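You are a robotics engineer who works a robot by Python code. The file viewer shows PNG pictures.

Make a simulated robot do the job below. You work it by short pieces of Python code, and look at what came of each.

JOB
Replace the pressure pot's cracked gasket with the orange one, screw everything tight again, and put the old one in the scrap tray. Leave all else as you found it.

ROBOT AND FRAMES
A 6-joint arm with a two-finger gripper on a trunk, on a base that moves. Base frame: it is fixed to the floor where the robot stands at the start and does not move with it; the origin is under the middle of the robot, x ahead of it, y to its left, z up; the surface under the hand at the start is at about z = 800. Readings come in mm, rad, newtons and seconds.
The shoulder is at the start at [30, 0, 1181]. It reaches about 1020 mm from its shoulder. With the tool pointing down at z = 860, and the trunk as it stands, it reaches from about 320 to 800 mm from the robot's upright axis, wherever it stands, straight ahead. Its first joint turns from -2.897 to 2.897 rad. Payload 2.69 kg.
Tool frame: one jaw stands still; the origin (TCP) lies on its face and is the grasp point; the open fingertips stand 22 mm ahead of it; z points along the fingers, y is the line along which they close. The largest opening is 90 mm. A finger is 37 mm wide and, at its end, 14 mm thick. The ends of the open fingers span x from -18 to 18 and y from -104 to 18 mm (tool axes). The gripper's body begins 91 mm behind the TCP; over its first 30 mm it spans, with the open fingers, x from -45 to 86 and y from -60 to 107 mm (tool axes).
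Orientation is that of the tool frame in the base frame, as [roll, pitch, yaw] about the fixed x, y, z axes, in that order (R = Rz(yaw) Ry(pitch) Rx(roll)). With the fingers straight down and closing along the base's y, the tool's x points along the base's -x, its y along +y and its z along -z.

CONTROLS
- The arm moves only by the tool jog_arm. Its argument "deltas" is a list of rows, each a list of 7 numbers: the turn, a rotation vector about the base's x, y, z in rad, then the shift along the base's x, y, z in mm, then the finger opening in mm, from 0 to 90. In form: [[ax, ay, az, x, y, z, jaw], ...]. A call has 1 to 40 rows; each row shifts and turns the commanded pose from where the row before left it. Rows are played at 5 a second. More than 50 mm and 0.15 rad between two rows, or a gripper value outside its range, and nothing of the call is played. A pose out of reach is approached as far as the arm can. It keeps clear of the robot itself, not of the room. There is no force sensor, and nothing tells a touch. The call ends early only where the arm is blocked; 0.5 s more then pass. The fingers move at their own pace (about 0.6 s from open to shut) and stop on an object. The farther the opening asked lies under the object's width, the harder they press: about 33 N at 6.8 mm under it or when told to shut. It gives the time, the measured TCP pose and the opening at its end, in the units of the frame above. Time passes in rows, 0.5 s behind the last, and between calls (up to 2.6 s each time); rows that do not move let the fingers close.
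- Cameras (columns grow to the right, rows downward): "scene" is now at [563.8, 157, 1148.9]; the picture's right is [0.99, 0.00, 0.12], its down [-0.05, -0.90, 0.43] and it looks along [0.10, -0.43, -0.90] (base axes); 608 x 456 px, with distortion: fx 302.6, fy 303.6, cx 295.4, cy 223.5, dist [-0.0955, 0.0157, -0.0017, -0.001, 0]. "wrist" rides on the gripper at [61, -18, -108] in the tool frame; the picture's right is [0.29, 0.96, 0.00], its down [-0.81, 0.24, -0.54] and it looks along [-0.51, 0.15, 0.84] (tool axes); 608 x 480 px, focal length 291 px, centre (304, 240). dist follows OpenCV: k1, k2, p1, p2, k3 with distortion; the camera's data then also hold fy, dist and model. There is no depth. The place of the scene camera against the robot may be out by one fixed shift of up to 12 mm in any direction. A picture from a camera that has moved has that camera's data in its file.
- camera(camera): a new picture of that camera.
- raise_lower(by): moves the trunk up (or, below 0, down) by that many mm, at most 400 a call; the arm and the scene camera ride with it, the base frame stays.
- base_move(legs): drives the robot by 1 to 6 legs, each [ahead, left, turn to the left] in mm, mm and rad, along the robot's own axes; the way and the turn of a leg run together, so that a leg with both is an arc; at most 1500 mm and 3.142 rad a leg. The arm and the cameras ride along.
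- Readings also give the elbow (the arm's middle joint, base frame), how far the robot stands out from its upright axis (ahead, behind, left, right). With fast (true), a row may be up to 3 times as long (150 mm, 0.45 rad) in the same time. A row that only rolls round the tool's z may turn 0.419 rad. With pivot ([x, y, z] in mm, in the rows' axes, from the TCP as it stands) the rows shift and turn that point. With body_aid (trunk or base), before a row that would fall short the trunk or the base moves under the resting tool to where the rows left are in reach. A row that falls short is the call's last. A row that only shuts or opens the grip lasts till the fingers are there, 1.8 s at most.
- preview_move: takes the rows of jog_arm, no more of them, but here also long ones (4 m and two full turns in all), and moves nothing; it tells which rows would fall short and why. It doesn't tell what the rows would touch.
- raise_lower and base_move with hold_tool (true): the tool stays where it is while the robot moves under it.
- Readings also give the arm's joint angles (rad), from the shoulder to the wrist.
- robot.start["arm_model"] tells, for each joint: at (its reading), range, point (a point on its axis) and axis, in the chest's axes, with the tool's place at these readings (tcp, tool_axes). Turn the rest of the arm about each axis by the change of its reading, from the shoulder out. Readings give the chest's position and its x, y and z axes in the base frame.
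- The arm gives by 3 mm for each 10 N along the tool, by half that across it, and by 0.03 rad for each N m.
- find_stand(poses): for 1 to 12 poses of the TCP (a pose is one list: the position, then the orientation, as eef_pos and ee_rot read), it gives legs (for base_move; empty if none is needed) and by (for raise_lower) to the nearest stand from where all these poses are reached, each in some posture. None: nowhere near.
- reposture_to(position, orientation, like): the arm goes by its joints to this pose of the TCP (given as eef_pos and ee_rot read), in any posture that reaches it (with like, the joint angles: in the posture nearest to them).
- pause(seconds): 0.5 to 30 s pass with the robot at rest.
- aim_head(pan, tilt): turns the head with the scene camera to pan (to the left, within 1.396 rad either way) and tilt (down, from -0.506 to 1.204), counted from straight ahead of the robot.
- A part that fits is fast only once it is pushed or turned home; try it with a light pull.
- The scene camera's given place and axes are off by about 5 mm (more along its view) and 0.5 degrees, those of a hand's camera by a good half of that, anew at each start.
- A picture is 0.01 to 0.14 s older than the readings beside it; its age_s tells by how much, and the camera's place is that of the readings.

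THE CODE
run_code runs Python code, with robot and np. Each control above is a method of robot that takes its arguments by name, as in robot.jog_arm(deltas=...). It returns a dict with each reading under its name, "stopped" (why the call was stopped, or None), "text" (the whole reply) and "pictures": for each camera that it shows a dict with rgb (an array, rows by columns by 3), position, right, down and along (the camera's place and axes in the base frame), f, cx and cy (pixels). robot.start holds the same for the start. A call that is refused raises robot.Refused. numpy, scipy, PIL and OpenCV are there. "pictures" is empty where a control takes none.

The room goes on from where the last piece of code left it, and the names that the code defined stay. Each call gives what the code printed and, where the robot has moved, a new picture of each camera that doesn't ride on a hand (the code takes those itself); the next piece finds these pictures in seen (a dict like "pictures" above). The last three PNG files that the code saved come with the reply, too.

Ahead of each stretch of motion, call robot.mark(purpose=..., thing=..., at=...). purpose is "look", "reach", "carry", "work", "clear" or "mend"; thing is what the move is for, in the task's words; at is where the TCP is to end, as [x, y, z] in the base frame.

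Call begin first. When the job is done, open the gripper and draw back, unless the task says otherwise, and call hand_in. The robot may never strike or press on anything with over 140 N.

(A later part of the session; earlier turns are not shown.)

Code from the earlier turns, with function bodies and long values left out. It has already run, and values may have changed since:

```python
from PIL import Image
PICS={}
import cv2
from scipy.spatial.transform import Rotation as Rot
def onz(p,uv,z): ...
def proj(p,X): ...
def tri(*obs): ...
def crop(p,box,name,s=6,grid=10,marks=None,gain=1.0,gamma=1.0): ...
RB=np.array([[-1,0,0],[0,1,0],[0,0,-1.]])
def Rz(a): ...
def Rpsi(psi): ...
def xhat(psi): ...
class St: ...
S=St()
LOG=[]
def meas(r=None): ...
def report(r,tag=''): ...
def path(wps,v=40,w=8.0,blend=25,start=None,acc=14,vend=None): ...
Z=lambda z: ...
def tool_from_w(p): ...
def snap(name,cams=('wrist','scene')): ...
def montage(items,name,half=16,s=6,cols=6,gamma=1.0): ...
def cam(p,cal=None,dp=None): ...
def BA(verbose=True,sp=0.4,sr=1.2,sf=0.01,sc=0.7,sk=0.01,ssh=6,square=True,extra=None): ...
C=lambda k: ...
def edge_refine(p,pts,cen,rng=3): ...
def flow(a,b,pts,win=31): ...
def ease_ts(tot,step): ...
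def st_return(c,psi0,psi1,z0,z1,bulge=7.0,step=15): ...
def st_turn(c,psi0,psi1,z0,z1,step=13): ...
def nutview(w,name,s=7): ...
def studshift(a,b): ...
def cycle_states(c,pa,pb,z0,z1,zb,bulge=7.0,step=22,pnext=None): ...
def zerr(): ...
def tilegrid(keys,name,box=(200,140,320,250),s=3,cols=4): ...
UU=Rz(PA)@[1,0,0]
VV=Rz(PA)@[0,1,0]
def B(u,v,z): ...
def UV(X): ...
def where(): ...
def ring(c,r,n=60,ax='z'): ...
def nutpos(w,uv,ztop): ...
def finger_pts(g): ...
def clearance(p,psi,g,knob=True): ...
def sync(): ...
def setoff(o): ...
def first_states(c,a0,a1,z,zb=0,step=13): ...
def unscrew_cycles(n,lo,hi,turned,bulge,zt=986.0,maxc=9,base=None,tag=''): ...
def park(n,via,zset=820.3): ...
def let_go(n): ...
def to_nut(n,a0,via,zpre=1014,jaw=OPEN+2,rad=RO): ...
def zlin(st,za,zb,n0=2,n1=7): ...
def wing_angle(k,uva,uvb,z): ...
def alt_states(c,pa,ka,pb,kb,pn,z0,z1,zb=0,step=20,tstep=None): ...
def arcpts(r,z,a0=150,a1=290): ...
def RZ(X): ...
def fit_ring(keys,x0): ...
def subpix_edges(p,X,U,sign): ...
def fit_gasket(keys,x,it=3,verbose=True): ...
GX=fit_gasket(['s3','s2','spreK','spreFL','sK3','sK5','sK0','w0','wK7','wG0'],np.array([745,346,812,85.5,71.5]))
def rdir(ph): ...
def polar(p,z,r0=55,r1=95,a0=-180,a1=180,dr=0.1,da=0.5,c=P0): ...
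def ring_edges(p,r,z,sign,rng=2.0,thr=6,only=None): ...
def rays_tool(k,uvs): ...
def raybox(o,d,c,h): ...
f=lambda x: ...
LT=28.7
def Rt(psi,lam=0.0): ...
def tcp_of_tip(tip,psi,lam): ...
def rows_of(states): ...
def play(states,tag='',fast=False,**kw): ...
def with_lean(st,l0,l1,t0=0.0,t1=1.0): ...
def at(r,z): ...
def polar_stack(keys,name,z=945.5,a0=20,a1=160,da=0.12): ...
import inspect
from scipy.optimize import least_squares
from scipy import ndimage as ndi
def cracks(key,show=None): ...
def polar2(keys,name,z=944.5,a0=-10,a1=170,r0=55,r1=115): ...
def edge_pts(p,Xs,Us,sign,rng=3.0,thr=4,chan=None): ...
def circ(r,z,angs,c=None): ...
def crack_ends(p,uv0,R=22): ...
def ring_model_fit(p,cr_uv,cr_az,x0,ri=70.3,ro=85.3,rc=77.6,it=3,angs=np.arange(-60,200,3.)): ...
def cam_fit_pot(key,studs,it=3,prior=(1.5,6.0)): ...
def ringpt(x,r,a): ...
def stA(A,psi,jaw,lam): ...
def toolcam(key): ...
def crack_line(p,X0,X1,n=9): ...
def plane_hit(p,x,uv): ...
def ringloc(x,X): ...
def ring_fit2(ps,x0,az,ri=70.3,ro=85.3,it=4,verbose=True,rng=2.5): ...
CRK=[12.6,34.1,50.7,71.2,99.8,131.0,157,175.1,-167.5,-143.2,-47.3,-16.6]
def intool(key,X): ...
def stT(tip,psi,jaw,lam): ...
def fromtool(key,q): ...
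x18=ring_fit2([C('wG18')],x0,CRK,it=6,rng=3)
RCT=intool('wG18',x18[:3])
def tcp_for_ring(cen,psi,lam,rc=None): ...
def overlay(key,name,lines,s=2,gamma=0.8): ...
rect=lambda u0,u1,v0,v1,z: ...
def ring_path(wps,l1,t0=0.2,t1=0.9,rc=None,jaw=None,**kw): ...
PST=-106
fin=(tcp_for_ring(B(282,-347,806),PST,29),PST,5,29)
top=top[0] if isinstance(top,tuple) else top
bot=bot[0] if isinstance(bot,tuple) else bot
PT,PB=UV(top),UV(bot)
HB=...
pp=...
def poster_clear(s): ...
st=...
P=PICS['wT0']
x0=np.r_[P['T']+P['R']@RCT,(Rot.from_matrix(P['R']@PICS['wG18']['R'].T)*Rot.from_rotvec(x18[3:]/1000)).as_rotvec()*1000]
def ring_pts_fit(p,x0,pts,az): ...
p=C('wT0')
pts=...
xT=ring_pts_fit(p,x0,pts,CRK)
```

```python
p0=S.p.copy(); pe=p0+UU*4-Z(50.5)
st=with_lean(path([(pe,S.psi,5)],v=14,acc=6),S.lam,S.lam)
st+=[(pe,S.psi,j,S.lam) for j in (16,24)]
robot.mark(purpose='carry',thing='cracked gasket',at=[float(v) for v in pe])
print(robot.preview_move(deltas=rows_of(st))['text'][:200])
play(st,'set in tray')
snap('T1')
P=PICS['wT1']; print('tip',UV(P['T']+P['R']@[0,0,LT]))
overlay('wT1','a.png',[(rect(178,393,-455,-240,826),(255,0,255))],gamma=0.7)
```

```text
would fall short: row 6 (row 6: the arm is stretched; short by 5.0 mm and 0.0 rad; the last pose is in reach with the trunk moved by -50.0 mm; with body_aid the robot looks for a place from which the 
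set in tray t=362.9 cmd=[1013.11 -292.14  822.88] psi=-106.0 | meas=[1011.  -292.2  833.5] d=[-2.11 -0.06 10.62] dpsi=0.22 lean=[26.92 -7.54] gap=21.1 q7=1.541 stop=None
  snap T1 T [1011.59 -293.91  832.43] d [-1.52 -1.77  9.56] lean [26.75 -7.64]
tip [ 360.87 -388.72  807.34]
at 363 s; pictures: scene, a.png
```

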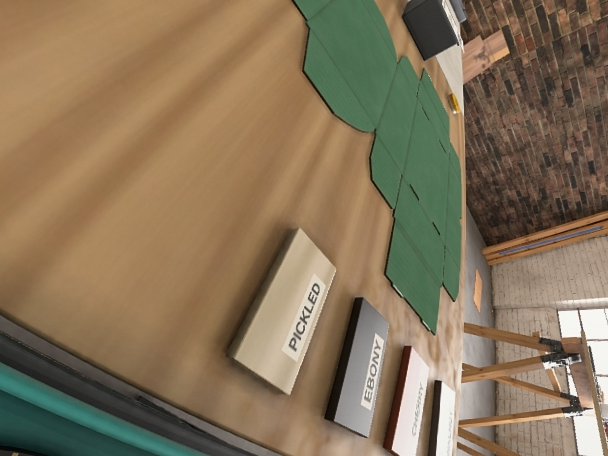

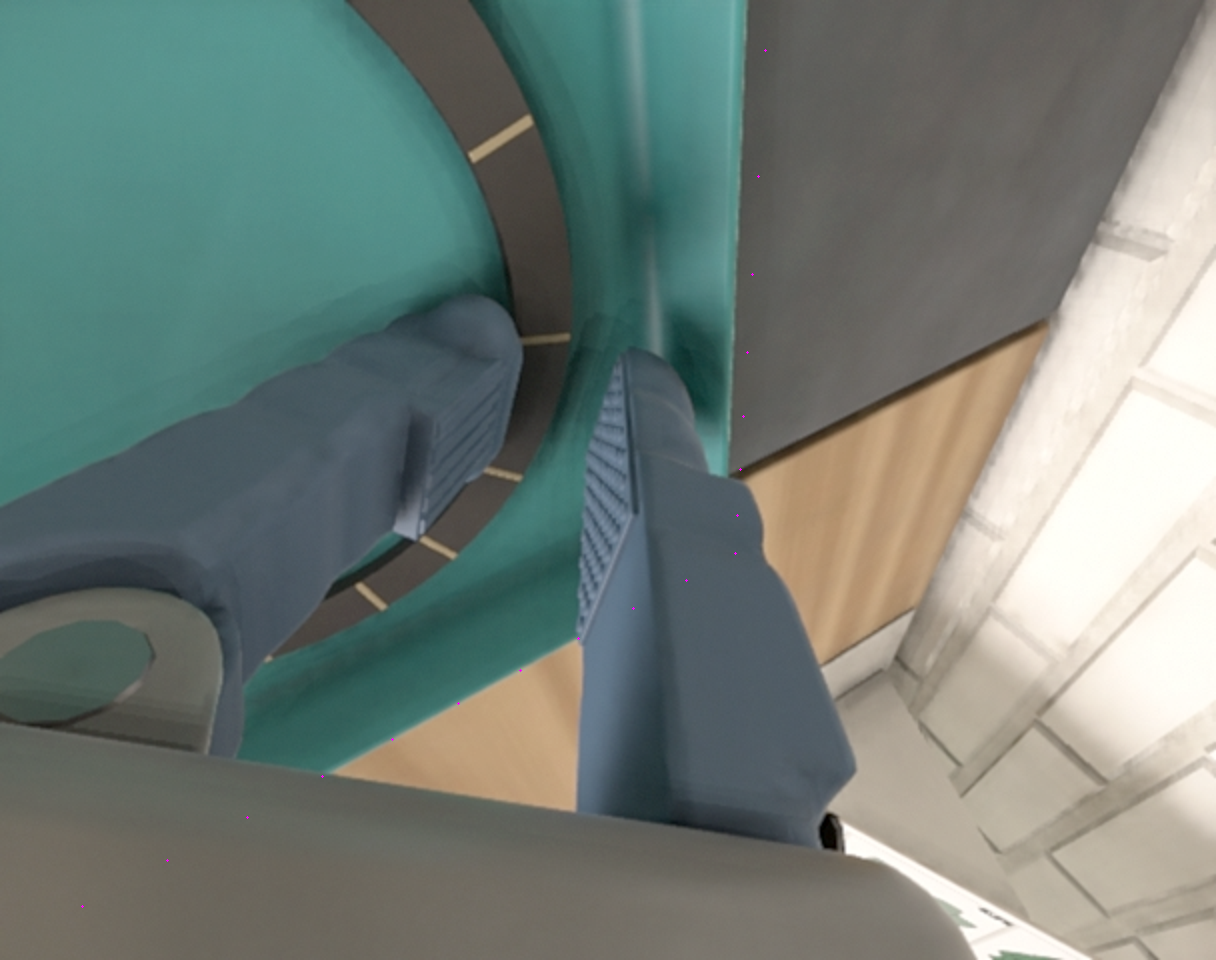

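```python
print(S.last['text'][:900])
print(GX,UV(GX[:3]))
GX2=fit_gasket(['sG14','sG15','sG16','sG17','sG18','sG12'],GX.copy())
```

```text
clock: 362.9
eef_pos: [1011.0, -292.2, 833.5]
ee_rot: [2.632, -0.001, 1.296]
finger_gap: 21.1
joint angles: [0.298, 1.676, 0.0, 0.15, 0.014, 0.805, 1.541]
elbow: [538.9, -152.9, 1099.4]
joints allow a turn about the tool's z of: [0.0, 0.0]
trunk travel left (down, up): [-250.0, 290.0]
robot x, y, heading: [127.5, -33.2, 0.003]
stands out: [927.0, 270.0, 270.0, 357.0]
chest position: [133.3, -34.3, 1181.5]
chest axes: [[1.0, 0.0015, -0.0029], [-0.0015, 1.0, 0.0009], [0.0029, -0.0009, 1.0]]
head pan, tilt: [-0.948, 0.443]
[744.81 340.23 810.45  85.18  70.72] [205.79 290.59 810.45]
[744.75 338.66 811.78  84.5   70.52] [205.43 289.06 811.78] [('sG14', 3, 24, -0.0), ('sG14', 4, 31, -0.2), ('sG15', 3, 23, -0.0), ('sG15', 4, 31, 0.0), ('sG16', 3, 17, -0.0), ('sG16', 4, 26, 0.1), ('sG17', 3, 16, 0.0), ('sG17', 4, 26, 0.1), ('sG18', 3, 18, -0.1), ('sG18', 4, 27, -0.0), ('sG12', 3, 15, 0.1), ('sG12', 4, 25, -0.1)]
at 363 s; pictures: none, as the robot has not moved
```

```python
PSO=10.85; LO=15; AO=17.5
def grip_tcp(Apt,psi=PSO,lam=LO,az=AO): return np.array(Apt,float)-Rt(psi,lam)@[0,0,az]
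TG=grip_tcp(B(205.6,290.2+85.2+3,810.8))
st=path([(B(338,-377,890),-106,24,22),(B(120,-255,1045),-90,24),(B(70,60,1045),-15,24),(TG+Z(95)-VV*12,PSO,24),(TG+Z(32),PSO,24,22)],v=46,w=8.3,blend=60,acc=12)
st=with_lean(st,29,LO,0.1,0.8)
print(len(st),[round(poster_clear(s)) for s in st])
print([UV(s[0]).round(0).tolist() for s in st])
print(robot.preview_move(deltas=rows_of(st))['text'][:300])
```

```text
30 [39, 44, 56, 65, 70, 85, 100, 114, 141, 172, 191, 187, 185, 186, 190, 198, 208, 220, 225, 216, 207, 196, 182, 180, 162, 145, 138, 133, 128, 125]
[[348.0, -380.0, 833.0], [345.0, -379.0, 853.0], [338.0, -377.0, 876.0], [320.0, -367.0, 902.0], [288.0, -349.0, 926.0], [255.0, -330.0, 949.0], [222.0, -312.0, 973.0], [188.0, -293.0, 996.0], [155.0, -274.0, 1020.0], [127.0, -246.0, 1039.0], [113.0, -211.0, 1045.0], [108.0, -177.0, 1045.0], [102.0, -143.0, 1045.0], [97.0, -109.0, 1045.0], [91.0, -75.0, 1045.0], [86.0, -41.0, 1045.0], [81.0, -8.0, 1045.0], [76.0, 27.0, 1045.0], [79.0, 69.0, 1038.0], [92.0, 109.0, 1025.0], [109.0, 148.0, 1010.0], [127.0, 186.0, 994.0], [144.0, 224.0, 979.0], [161.0, 262.0, 963.0], [178.0, 300.0, 948.0], [195.0, 338.0, 932.0], [204.0, 362.0, 910.0], [206.0, 369.0, 887.0], [206.0, 372.0, 868.0], [206.0, 374.0, 860.0]]
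would fall short: row 2, 3, 4, 5, 6, 7, 8, 9, 10, 11, 12, 13, 14, 15, 16, 17, 18, 19, 22, 23, 24, 25, 26, 27, 28, 29 (row 2: joint 3 at its end (1 is at the shoulder); short by 11.0 mm and 0.0 rad; another posture of the arm reaches the last pose; with body_aid the robot looks for a place from which
at 363 s; pictures: scene
```

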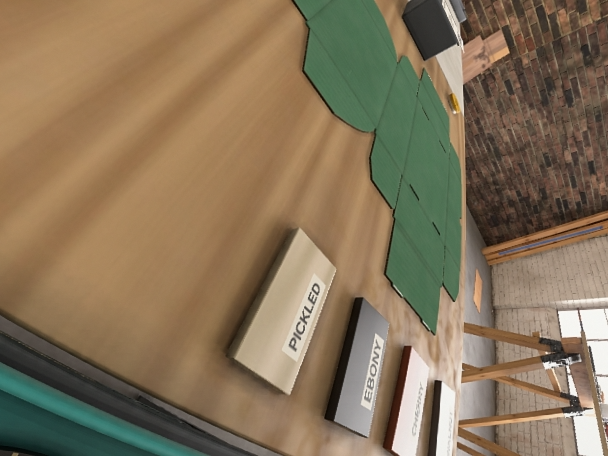

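```python
am=robot.start['arm_model']; print(am)
print([ (l['tag'],l['q']) for l in LOG[-3:]])
```

```text
{'at': [-0.17052, 0.43546, 0.0, 1.80345, -0.00052, 0.90076, 0.17087], 'range': [[-2.86234, 2.86234], [-1.46608, 2.05949], [0.0, 0.0], [0.03491, 2.56563], [-2.86234, 2.86234], [-2.00713, 2.00713], [-3.00197, 3.00197]], 'point': [[27.0, -0.4, -172.4], [26.5, -0.5, 0.8], [76.8, 8.2, 111.2], [229.4, 34.5, 352.4], [346.4, 54.6, 309.6], [543.8, 88.6, 152.5], [544.2, 88.7, 82.5]], 'axis': [[0.0029, 0.0004, -1.0], [-0.1698, 0.9855, -0.0001], [0.0, 0.0, 0.0], [-0.1698, 0.9855, -0.0001], [0.7754, 0.1335, -0.6171], [-0.1701, 0.9854, -0.0005], [0.0049, 0.0003, -1.0]], 'slides': [False, False, False, False, False, False, False], 'tcp': [545.0, 88.7, -85.5], 'tool_axes': [[-1.0, -0.0001, -0.0049], [-0.0001, 1.0, 0.0003], [0.0049, 0.0003, -1.0]]}
[('lift', [-0.098, 0.504, 0.0, 2.143, 0.625, 0.651, -0.698]), ('to tray', [0.302, 1.422, 0.0, 0.567, 0.023, 0.639, 1.531]), ('set in tray', [0.298, 1.676, 0.0, 0.15, 0.014, 0.805, 1.541])]
at 363 s; pictures: none, as the robot has not moved
```

```python
def fk(q,chest=None):
    pts=np.array(am['point']+[am['tcp']],float); ax=np.array(am['axis'],float); Rr=np.array(am['tool_axes'],float).T
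    for j in range(7):
        if np.linalg.norm(ax[j])<0.5: continue
        Rj=Rot.from_rotvec(ax[j]*(q[j]-am['at'][j])).as_matrix()
        pts[j+1:]=(pts[j+1:]-pts[j])@Rj.T+pts[j]; ax[j+1:]=ax[j+1:]@Rj.T; Rr=Rj@Rr
    c=np.array(S.last['chest position'] if chest is None else chest); A=np.array(S.last['chest axes']).T
    return pts@A.T+c,A@Rr
print([k for k in S.last.keys()])
q=np.array(S.last['joint angles'])
for e in (0.035,0.1,0.15,0.2,0.25,0.3,0.35,0.4,0.5,0.6):
    qq=q.copy(); qq[3]=e; p_,_=fk(qq); print(e,np.linalg.norm(p_[5]-p_[1]).round(2))
print(fk(q)[0].round(0))
```

```text
['stopped', 'text', 'clock', 'eef_pos', 'ee_rot', 'finger_gap', 'joint angles', 'elbow', "joints allow a turn about the tool's z of", 'trunk travel left (down, up)', 'robot x, y, heading', 'stands out', 'chest position', 'chest axes', 'head pan, tilt', 'pictures']
0.035 781.18
0.1 782.9
0.15 783.66
0.2 783.93
0.25 783.71
0.3 783.0
0.35 781.81
0.4 780.13
0.5 775.3
0.6 768.54
[[ 160.  -35. 1009.]
 [ 160.  -35. 1182.]
 [ 275.  -70. 1169.]
 [ 542. -151. 1100.]
 [ 662. -188. 1108.]
 [ 898. -260. 1044.]
 [ 931. -269.  983.]
 [1010. -291.  836.]]
at 363 s; pictures: none, as the robot has not moved
```

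```python
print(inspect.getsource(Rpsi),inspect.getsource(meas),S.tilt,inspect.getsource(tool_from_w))
def ik(T,R,q0):
    idx=[0,1,3,4,5,6]
    def f(x):
        q=np.zeros(7); q[idx]=x; p_,Rr=fk(q); return np.r_[p_[-1]-T,300*Rot.from_matrix(Rr@R.T).as_rotvec()]
    o=least_squares(f,np.array(q0)[idx]); q=np.zeros(7); q[idx]=o.x; return q,o.cost
W1=B(255,-330,955); q0=np.array(S.last['joint angles'])
q1,c_=ik(W1,Rt(-100,27),[0.3,1.0,0,1.0,0,0.6,1.5]); print(q1,c_)
for t in np.linspace(0,1,11):
    p_,Rr=fk(q0+(q1-q0)*t); tip=p_[-1]+Rr@[0,0,LT]; Q=UV(p_[-1]+HB@Rr.T)
    print(round(t,1),UV(tip).round(0),np.degrees(np.arccos(-Rr[2,2])).round(1),np.linalg.norm(Q[:,None]-pp[None],axis=2).min().round())
for first in ([0,0,0,-40,12,10,24],[0,0,0,12,-4,45,24],[0,0,0,-10,3,0,24]):
    print(first,robot.preview_move(deltas=[first,[0,0,0,-20,6,30,24],[0,0,0,-30,9,30,24]])['text'][:200])
```

```text
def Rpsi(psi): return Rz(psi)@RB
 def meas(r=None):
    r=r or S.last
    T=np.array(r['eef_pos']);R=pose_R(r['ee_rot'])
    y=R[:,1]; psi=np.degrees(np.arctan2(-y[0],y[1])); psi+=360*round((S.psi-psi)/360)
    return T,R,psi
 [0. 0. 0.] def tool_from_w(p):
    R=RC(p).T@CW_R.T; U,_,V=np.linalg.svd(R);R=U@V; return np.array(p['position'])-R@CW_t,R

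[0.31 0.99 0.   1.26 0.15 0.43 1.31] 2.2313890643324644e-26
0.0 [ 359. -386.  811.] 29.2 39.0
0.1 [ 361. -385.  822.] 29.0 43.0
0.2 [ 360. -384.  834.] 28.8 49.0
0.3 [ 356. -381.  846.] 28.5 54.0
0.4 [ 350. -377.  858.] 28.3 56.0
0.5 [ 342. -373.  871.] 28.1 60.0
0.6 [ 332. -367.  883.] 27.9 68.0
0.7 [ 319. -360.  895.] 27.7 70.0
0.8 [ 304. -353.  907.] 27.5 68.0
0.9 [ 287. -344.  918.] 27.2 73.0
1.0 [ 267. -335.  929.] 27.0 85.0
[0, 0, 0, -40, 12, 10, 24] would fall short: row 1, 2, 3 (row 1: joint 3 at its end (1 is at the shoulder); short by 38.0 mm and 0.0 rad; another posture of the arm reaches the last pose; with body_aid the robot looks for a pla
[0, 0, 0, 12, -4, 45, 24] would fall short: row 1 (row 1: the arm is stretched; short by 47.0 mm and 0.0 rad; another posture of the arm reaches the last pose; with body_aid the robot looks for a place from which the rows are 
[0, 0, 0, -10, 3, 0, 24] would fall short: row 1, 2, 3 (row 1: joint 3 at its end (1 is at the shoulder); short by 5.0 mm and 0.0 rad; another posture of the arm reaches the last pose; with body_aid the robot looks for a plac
at 363 s; pictures: scene
```

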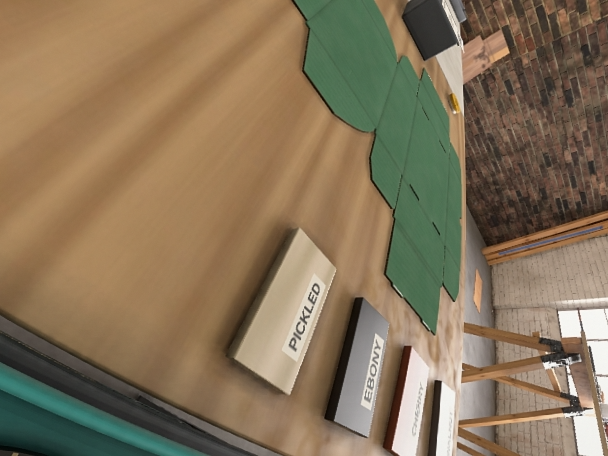

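```python
print(RB)
robot.mark(purpose='clear',thing='cracked gasket',at=[float(v) for v in W1])
r=robot.reposture_to(position=[float(v) for v in W1],orientation=[float(v) for v in Rot.from_matrix(Rt(-100,27)).as_euler('xyz')],like=[float(v) for v in q1])
S.last=r; S.p=W1+S.off; S.psi=-100; S.lam=27
report(r,'repost'); print(r['joint angles'],r['chest position'])
snap('T2')
overlay('wT2','a.png',[(rect(178,393,-455,-240,826),(255,0,255))],gamma=0.7)
```

```text
[[-1.  0.  0.]
 [ 0.  1.  0.]
 [ 0.  0. -1.]]
repost t=365.9 cmd=[ 913.29 -261.5   959.85] psi=-100.0 | meas=[ 909.9 -261.1  955.1] d=[-3.39  0.4  -4.75] dpsi=-0.22 lean=[25.53 -4.54] gap=24.5 q7=1.314 stop=None
[0.312, 0.969, 0.0, 1.29, 0.15, 0.417, 1.314] [134.8, -35.0, 1180.2]
  snap T2 T [ 909.19 -260.91  954.55] d [-4.1   0.59 -5.3 ] lean [25.47 -4.54]
at 366 s; pictures: scene, a.png
```

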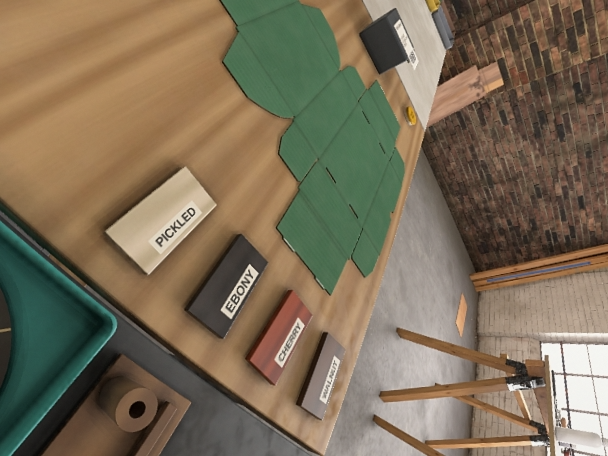

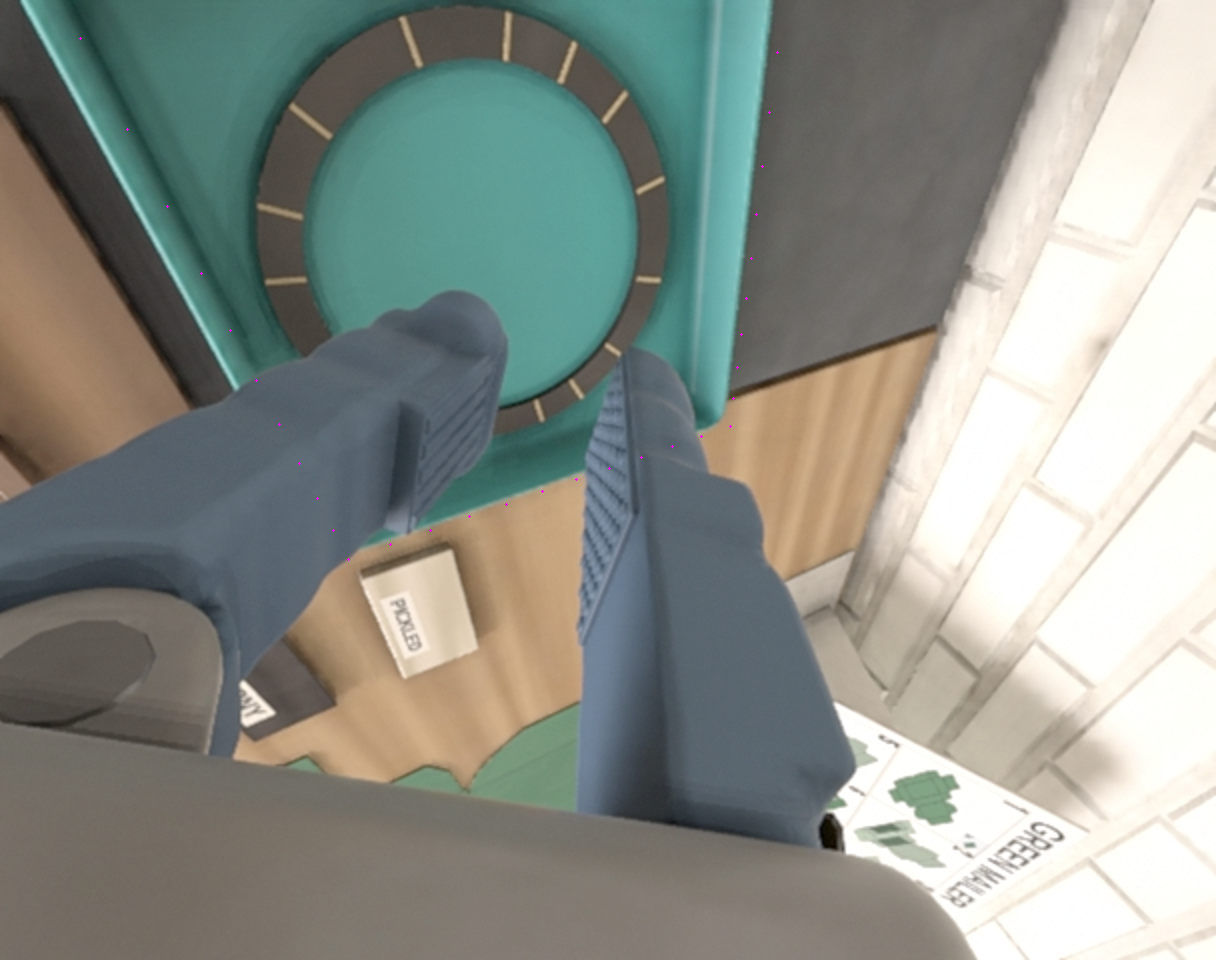

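```python
S.p=W1.copy(); S.jaw=24
st=path([(B(120,-250,1045),-88,24),(B(70,60,1045),-15,24),(TG+Z(100)-VV*12,PSO,24),(TG+Z(38),PSO,24,22)],v=46,w=8.3,blend=60,acc=12)
st=with_lean(st,27,LO,0.0,0.8)
print(len(st),[round(poster_clear(s)) for s in st])
t=robot.preview_move(deltas=rows_of(st))['text'][:300]; print(t)
if t.startswith('every row'):
    robot.mark(purpose='reach',thing='orange gasket',at=[float(v) for v in TG])
    play(st,'to orange'); snap('O0')
    Image.fromarray(PICS['wO0']['rgb']).resize((1216,960),Image.BICUBIC).save('a.png')
```

```text
25 [91, 98, 101, 122, 155, 184, 188, 185, 186, 189, 196, 206, 219, 226, 219, 210, 199, 184, 181, 166, 148, 140, 135, 131, 128]
every row is in reach
to orange t=372.0 cmd=[728.95 421.99 865.7 ] psi=10.8 | meas=[729.9 420.1 866.6] d=[ 0.95 -1.89  0.9 ] dpsi=-0.17 lean=[-2.58 14.65] gap=24.5 q7=0.18 stop=None
  snap O0 T [728.58 419.32 865.08] d [-0.37 -2.67 -0.62] lean [-2.64 14.49]
at 372 s; pictures: scene, a.png
```

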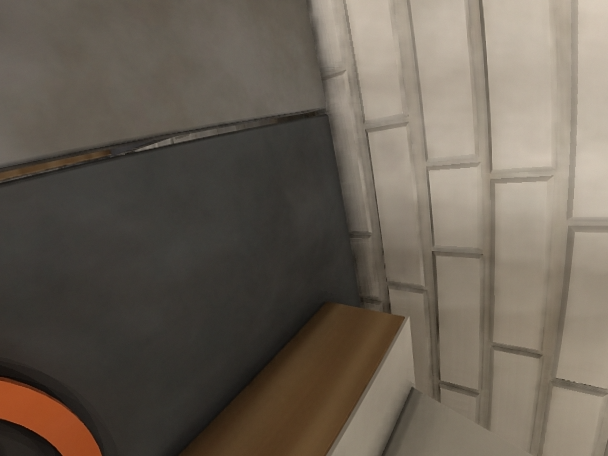

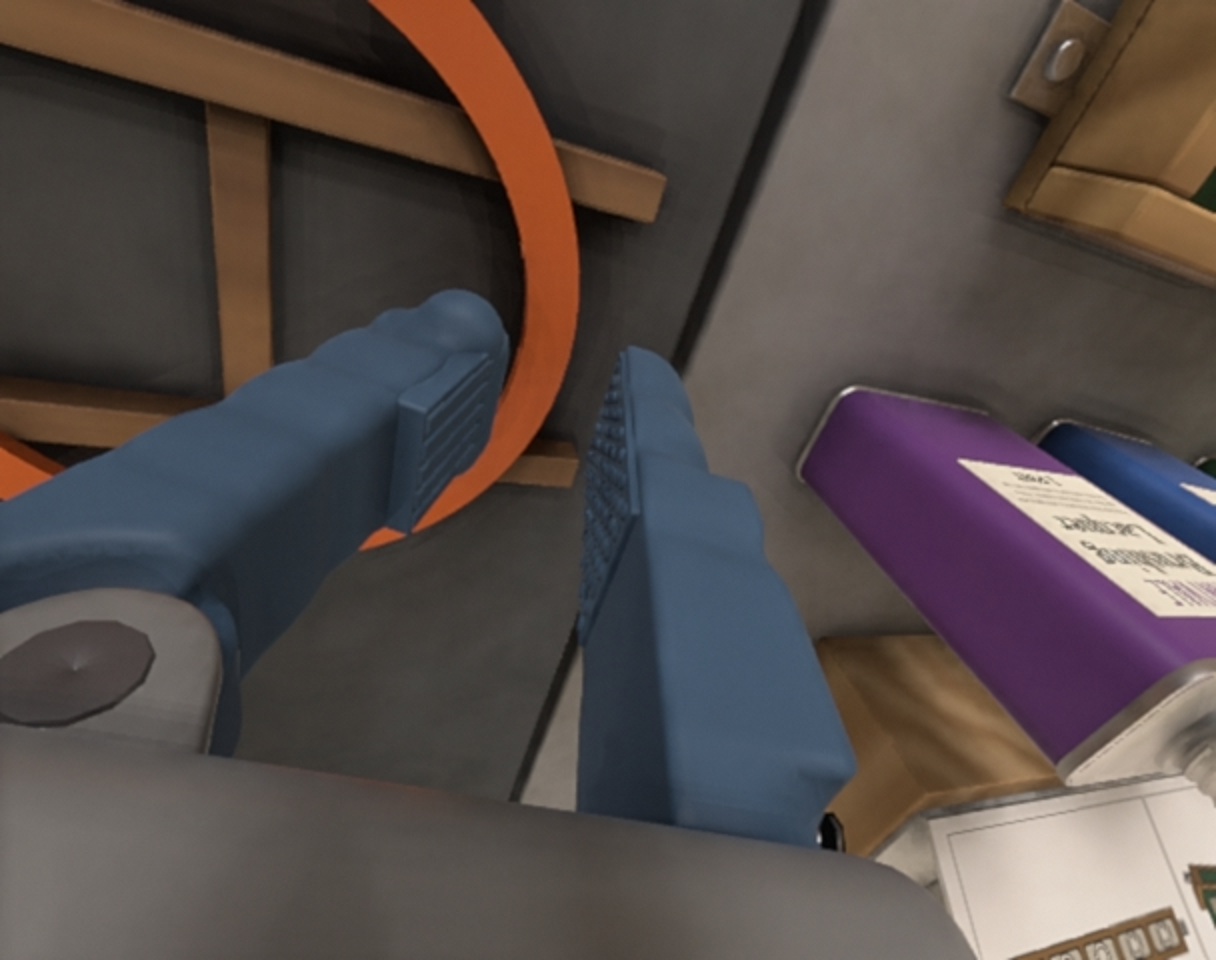

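```python
p=C('wO0')
b1=onz(p,np.array([399.5,237.]),792); b2=onz(p,np.array([424,194.]),792); b3=onz(p,np.array([496,206.]),792)
print(UV(b1),UV(b2),UV(b3))
zs=np.arange(800,1000,2.); d=[np.linalg.norm(proj(p,np.r_[b1[:2],z])-[530,388]) for z in zs]; print('top',zs[np.argmin(d)],min(d))
print('rack',UV(onz(p,np.array([503,103.]),792)),UV(onz(p,np.array([505,48.]),792)))
print('scene cam in tool',intool('wO0',C('sO0')['position']))
g=PICS['wO0']['rgb'].astype(np.float32); 
def orange(p):
    a=p['rgb'].astype(np.float32); return cv2.GaussianBlur(np.clip(a[...,0]-1.45*a[...,1],-20,255),(0,0),0.4)
def ofit(keys,x0,ri=70.6,ro=85.2,it=4,free=(0,1,2,3,4),verbose=True,rng=2.5,mask=None):
    x=np.array(x0,float); ps=[C(k) for k in keys]; ch=[orange(p) for p in ps]; free=list(free)
    for _ in range(it):
        E=[];R_=Rot.from_rotvec(x[3:]/1000).as_matrix(); U=np.array([rdir(t) for t in np.arange(0,360,2.)])@R_.T
        for ip,p in enumerate(ps):
            blue=ndi.binary_dilation(p['rgb'][...,2].astype(int)-p['rgb'][...,0]>10,iterations=3)
            for r_,sg in ((ro,1),(ri,-1)):
                X=x[:3]+U*r_; ok=((X-p['position'])*U).sum(1)*sg>0
                e=edge_pts(p,X[ok],U[ok],-sg,rng=rng,thr=8,chan=ch[ip])
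                if len(e): e=e[~blue[e[:,1].round().astype(int),e[:,0].round().astype(int)]]
                if len(e): E.append((ip,r_,e))
        def f(y,det=False):
            xx=x.copy(); xx[free]=y; out=[]
            for ip,val,e in E:
                L=ringloc(xx,plane_hit(ps[ip],xx,e)); out.append(np.hypot(L[:,0],L[:,1])-val)
            return out if det else np.concatenate(out)
        x[free]=least_squares(f,x[free],loss='cauchy',f_scale=0.4).x
    if verbose: print(UV(x[:3]),x[3:].round(0),[(keys[ip],v,len(r),round(float(np.median(r)),2),round(float(np.std(r)),2)) for (ip,v,e),r in zip(E,f(x[free],True))])
    return x
xo=ofit(['wO0'],np.r_[GX[:3],0,0,0],free=(0,1,2),rng=4)
xo2=ofit(['wO0'],np.r_[GX[:3],0,0,0],free=(0,1),rng=4)
xo3=ofit(['wO0','sO0'],np.r_[GX[:3],0,0,0],free=(0,1,2),rng=4)
```

```text
[246.07 495.18 792.  ] [204.53 495.6  792.  ] [202.91 576.94 792.  ]
top 924.0 1.739417836008209
rack [131.   517.93 792.  ] [104.97 495.04 792.  ]
scene cam in tool [-83.37  65.05 -96.6 ]
[205.23 291.87 810.6 ] [0. 0. 0.] [('wO0', 85.2, 60, -0.0, 0.22), ('wO0', 70.6, 8, -0.34, 0.13)]
[205.31 291.92 810.45] [0. 0. 0.] [('wO0', 85.2, 60, 0.01, 0.22), ('wO0', 70.6, 8, -0.29, 0.13)]
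[205.58 292.1  809.99] [0. 0. 0.] [('wO0', 85.2, 60, 0.02, 0.23), ('wO0', 70.6, 8, -0.18, 0.13), ('sO0', 85.2, 4, 0.8, 0.04), ('sO0', 70.6, 10, 0.02, 0.42)]
at 372 s; pictures: none, as the robot has not moved
```

```python
print(S.last['stands out'],S.last['robot x, y, heading'],S.last['eef_pos'])
print('can corners base',b1,b2,b3)
a=robot.start; print([k for k in a.keys()]); print(a['stands out'],a['eef_pos'],a['robot x, y, heading'],a['head pan, tilt'])
print([k for k in LOG[-1]])
```

```text
[685.0, 270.0, 536.0, 270.0] [127.5, -33.2, 0.003] [729.9, 420.1, 866.6]
can corners base [745.86 548.75 792.  ] [704.98 541.34 792.  ] [688.08 620.92 792.  ]
['stopped', 'text', 'clock', 'eef_pos', 'ee_rot', 'finger_gap', 'joint angles', 'elbow', 'trunk travel left (down, up)', 'robot x, y, heading', 'stands out', 'chest position', 'chest axes', 'head pan, tilt', 'pictures', 'arm_model']
[607.0, 270.0, 270.0, 270.0] [551.7, 90.0, 1090.4] [2.3, -2.5, -0.003] [-0.117, 0.443]
['tag', 't', 'cmd', 'psi', 'T', 'R', 'mpsi', 'gap', 'q']
at 372 s; pictures: none, as the robot has not moved
```

```python
dT=S.p-PICS['wO0']['T']
Tg=grip_tcp(xo[:3]+VV*(85.2+0.3))+dT
st=with_lean(path([(Tg+VV*2.5+Z(8),PSO,24),(Tg+VV*2.0,PSO,23,6)],v=14,acc=6,blend=4),LO,LO)
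st+=[(Tg+VV*1.0,PSO,18,LO)]
robot.mark(purpose='reach',thing='orange gasket',at=[float(v) for v in Tg])
play(st,'down'); snap('O1',('wrist',))
xo1=ofit(['wO1'],xo,free=(0,1,2),rng=3)
print([intool('wO1',ringpt(xo1,r,90)).round(1) for r in (85.2,70.6,0)])
crop(PICS['wO1'],(130,0,400,340),'a.png',s=3,grid=0,gamma=0.8)
```

```text
down t=373.6 cmd=[728.97 424.55 828.12] psi=10.8 | meas=[730.5 424.4 828.7] d=[ 1.53 -0.15  0.58] dpsi=-0.38 lean=[-2.85 14.43] gap=18.4 q7=0.173 stop=None
  snap O1 T [728.91 423.34 827.54] d [-0.05 -1.21 -0.58] lean [-2.88 14.37]
[205.75 292.37 811.11] [0. 0. 0.] [('wO1', 85.2, 64, 0.02, 0.16), ('wO1', 70.6, 10, -0.17, 0.1)]
[array([ 0. , -1.9, 16.5]), array([ -0.1, -16. ,  12.8]), array([ -0.4, -84.3,  -5.3])]
at 374 s; pictures: scene, a.png
```

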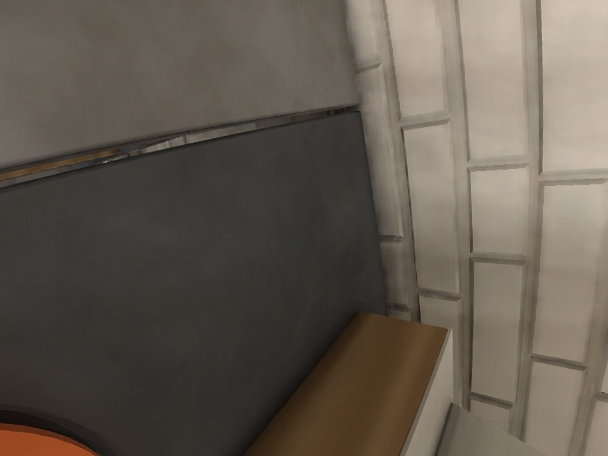

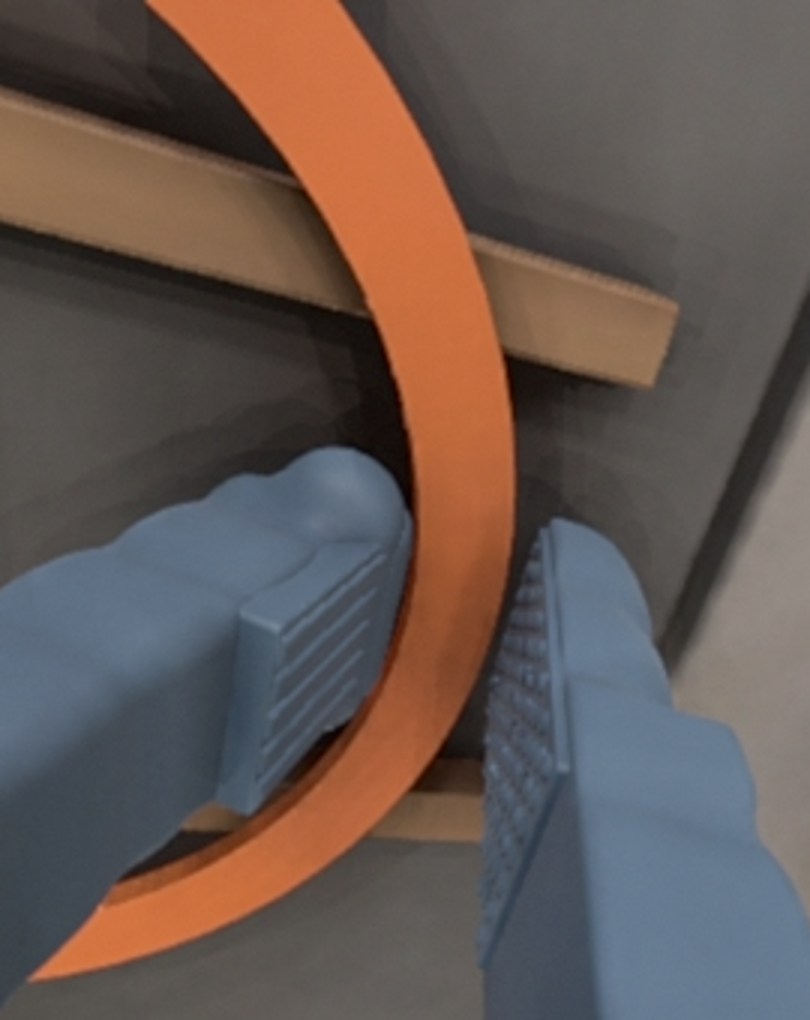

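```python
p0=S.p-VV*1.6+Z(0.7)
play([(p0,PSO,14,LO),(p0,PSO,10,LO),(p0,PSO,7.5,LO),(p0,PSO,7.5,LO)],'pinch')
if 11<S.last['finger_gap']<16:
    robot.mark(purpose='carry',thing='orange gasket',at=[float(v) for v in grip_tcp(B(0,85.2,955))])
    snap('O2',('wrist',))
    xo2=ofit(['wO2'],xo1,rng=3)
    print([intool('wO2',ringpt(xo2,r,90)).round(1) for r in (85.2,70.6,0)])
    RCO=intool('wO2',xo2[:3])
    crop(PICS['wO2'],(130,0,400,340),'a.png',s=3,grid=0,gamma=0.8)
```

```text
pinch t=374.7 cmd=[729.27 422.98 828.82] psi=10.8 | meas=[729.5 423.  828.1] d=[ 0.23  0.02 -0.72] dpsi=-0.44 lean=[-3.05 14.28] gap=13.3 q7=0.171 stop=None
  snap O2 T [729.38 421.97 826.42] d [ 0.11 -1.01 -2.41] lean [-3.03 14.2 ]
[205.72 294.18 815.53] [-45.  10.   0.] [('wO2', 85.2, 56, -0.0, 0.27)]
[array([ 0.3,  1.7, 15.4]), array([  0.2, -12.3,  11.1]), array([ -0.3, -79.8,  -9.6])]
at 375 s; pictures: scene, a.png
```

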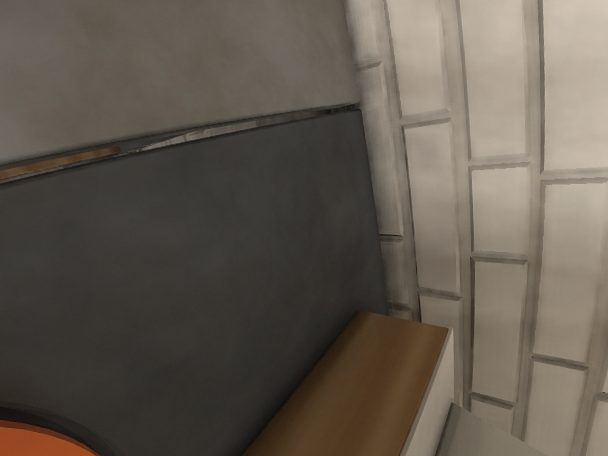

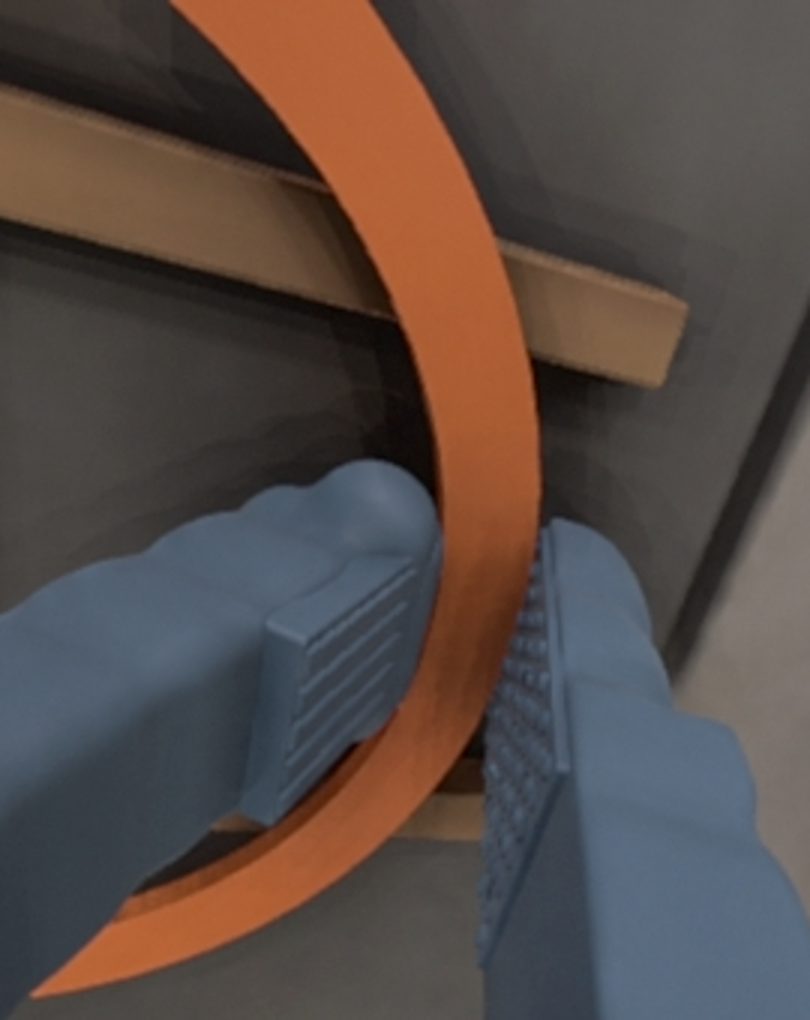

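```python
RCO=np.array([0,-80.5,-9.5]); c0=S.p+Rt(S.psi,S.lam)@RCO; print(UV(c0))
st=ring_path([(c0+Z(60),PSO,7.5,18),(B(140,205,1008),PSO,7.5),(B(8,10,1006),PSO,7.5),(B(0,0,996),PSO,7.5,10)],20,rc=RCO,v=36,w=7.5,blend=35,acc=9)
print(len(st),[UV(s[0]+Rt(s[1],s[3])@RCO).round(0).tolist() for s in st])
t=robot.preview_move(deltas=rows_of(st))['text'][:300]; print(t)
if t.startswith('every row'):
    play(st,'to pot'); snap('O3')
    Image.fromarray(PICS['wO3']['rgb']).resize((1216,960),Image.BICUBIC).save('a.png')
    P=PICS['wO3']
    xo3=ofit(['wO3'],np.r_[P['T']+P['R']@RCO,0,0,0],rng=4,it=6)
    print([intool('wO3',ringpt(xo3,r,90)).round(1) for r in (85.2,70.6,0)])
```

```text
[206.1  294.57 817.16]
18 [[206.0, 295.0, 825.0], [206.0, 295.0, 840.0], [206.0, 294.0, 858.0], [202.0, 289.0, 881.0], [191.0, 274.0, 907.0], [177.0, 256.0, 934.0], [164.0, 238.0, 960.0], [151.0, 220.0, 986.0], [134.0, 196.0, 1004.0], [115.0, 168.0, 1008.0], [95.0, 139.0, 1007.0], [76.0, 110.0, 1007.0], [56.0, 82.0, 1007.0], [37.0, 53.0, 1006.0], [21.0, 29.0, 1006.0], [10.0, 12.0, 1005.0], [3.0, 4.0, 1000.0], [-0.0, -0.0, 996.0]]
every row is in reach
to pot t=379.3 cmd=[ 582.55   93.58 1014.61] psi=10.8 | meas=[ 581.8   93.9 1015.5] d=[-0.75  0.32  0.89] dpsi=-0.09 lean=[-3.91 18.96] gap=13.3 q7=-0.539 stop=None
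  snap O3 T [ 582.52   93.43 1012.66] d [-0.03 -0.15 -1.95] lean [-3.86 18.85]
[ -1.85   2.12 982.36] [163. -93.   0.] [('wO3', 85.2, 54, -0.01, 0.24)]
[array([ 2.5,  1.1, 19.8]), array([  2.3, -13.2,  16.9]), array([  1.4, -82.4,   2.8])]
at 379 s; pictures: scene, a.png
```

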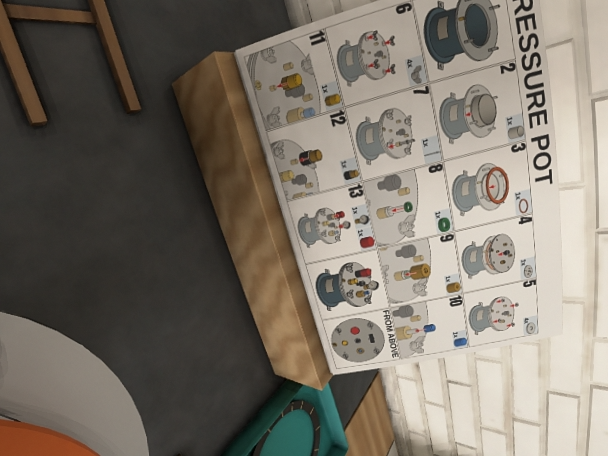

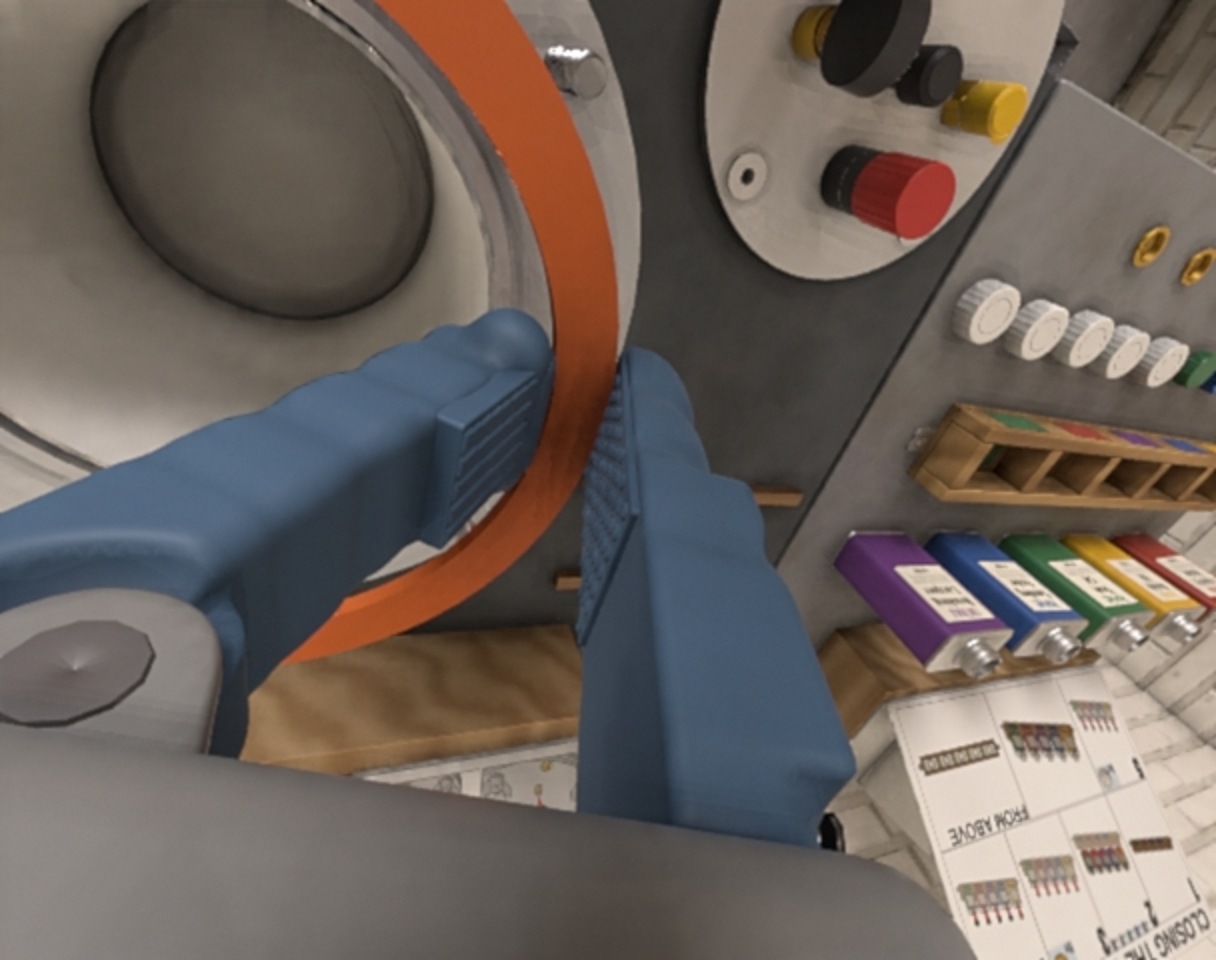

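```python
a=crop(PICS['wO2'],(120,0,340,350),None,s=3,grid=20,gamma=0.8);b=crop(PICS['wO3'],(120,0,340,350),None,s=3,grid=20,gamma=0.8)
Image.fromarray(np.hstack([a,b])).save('a.png')
def contour(key):
    o=orange(PICS[key]); m=(o>15).astype(np.uint8); cs,_=cv2.findContours(m,cv2.RETR_EXTERNAL,cv2.CHAIN_APPROX_NONE); return [c[:,0] for c in cs if len(c)>60]
im=crop(PICS['wO3'],(120,0,340,350),None,s=4,grid=20,gamma=0.8,marks=np.concatenate(contour('wO2'))[::3]); im.save('b.png')
a=crop(PICS['sO3'],(0,330,180,456),None,s=5,grid=10,gamma=0.8);a.save('c.png')
xo3b=ofit(['wO3','sO3'],xo3,rng=4,it=6)
print([intool('wO3',ringpt(xo3b,r,90)).round(1) for r in (85.2,70.6,0)])
```

```text
[ -1.67   1.61 984.1 ] [149. -73.   0.] [('wO3', 85.2, 55, -0.01, 0.22)]
[array([ 2.1,  1.1, 18.7]), array([  1.9, -13.2,  15.7]), array([  1.2, -82.3,   1. ])]
at 379 s; pictures: a.png, b.png, c.png
```

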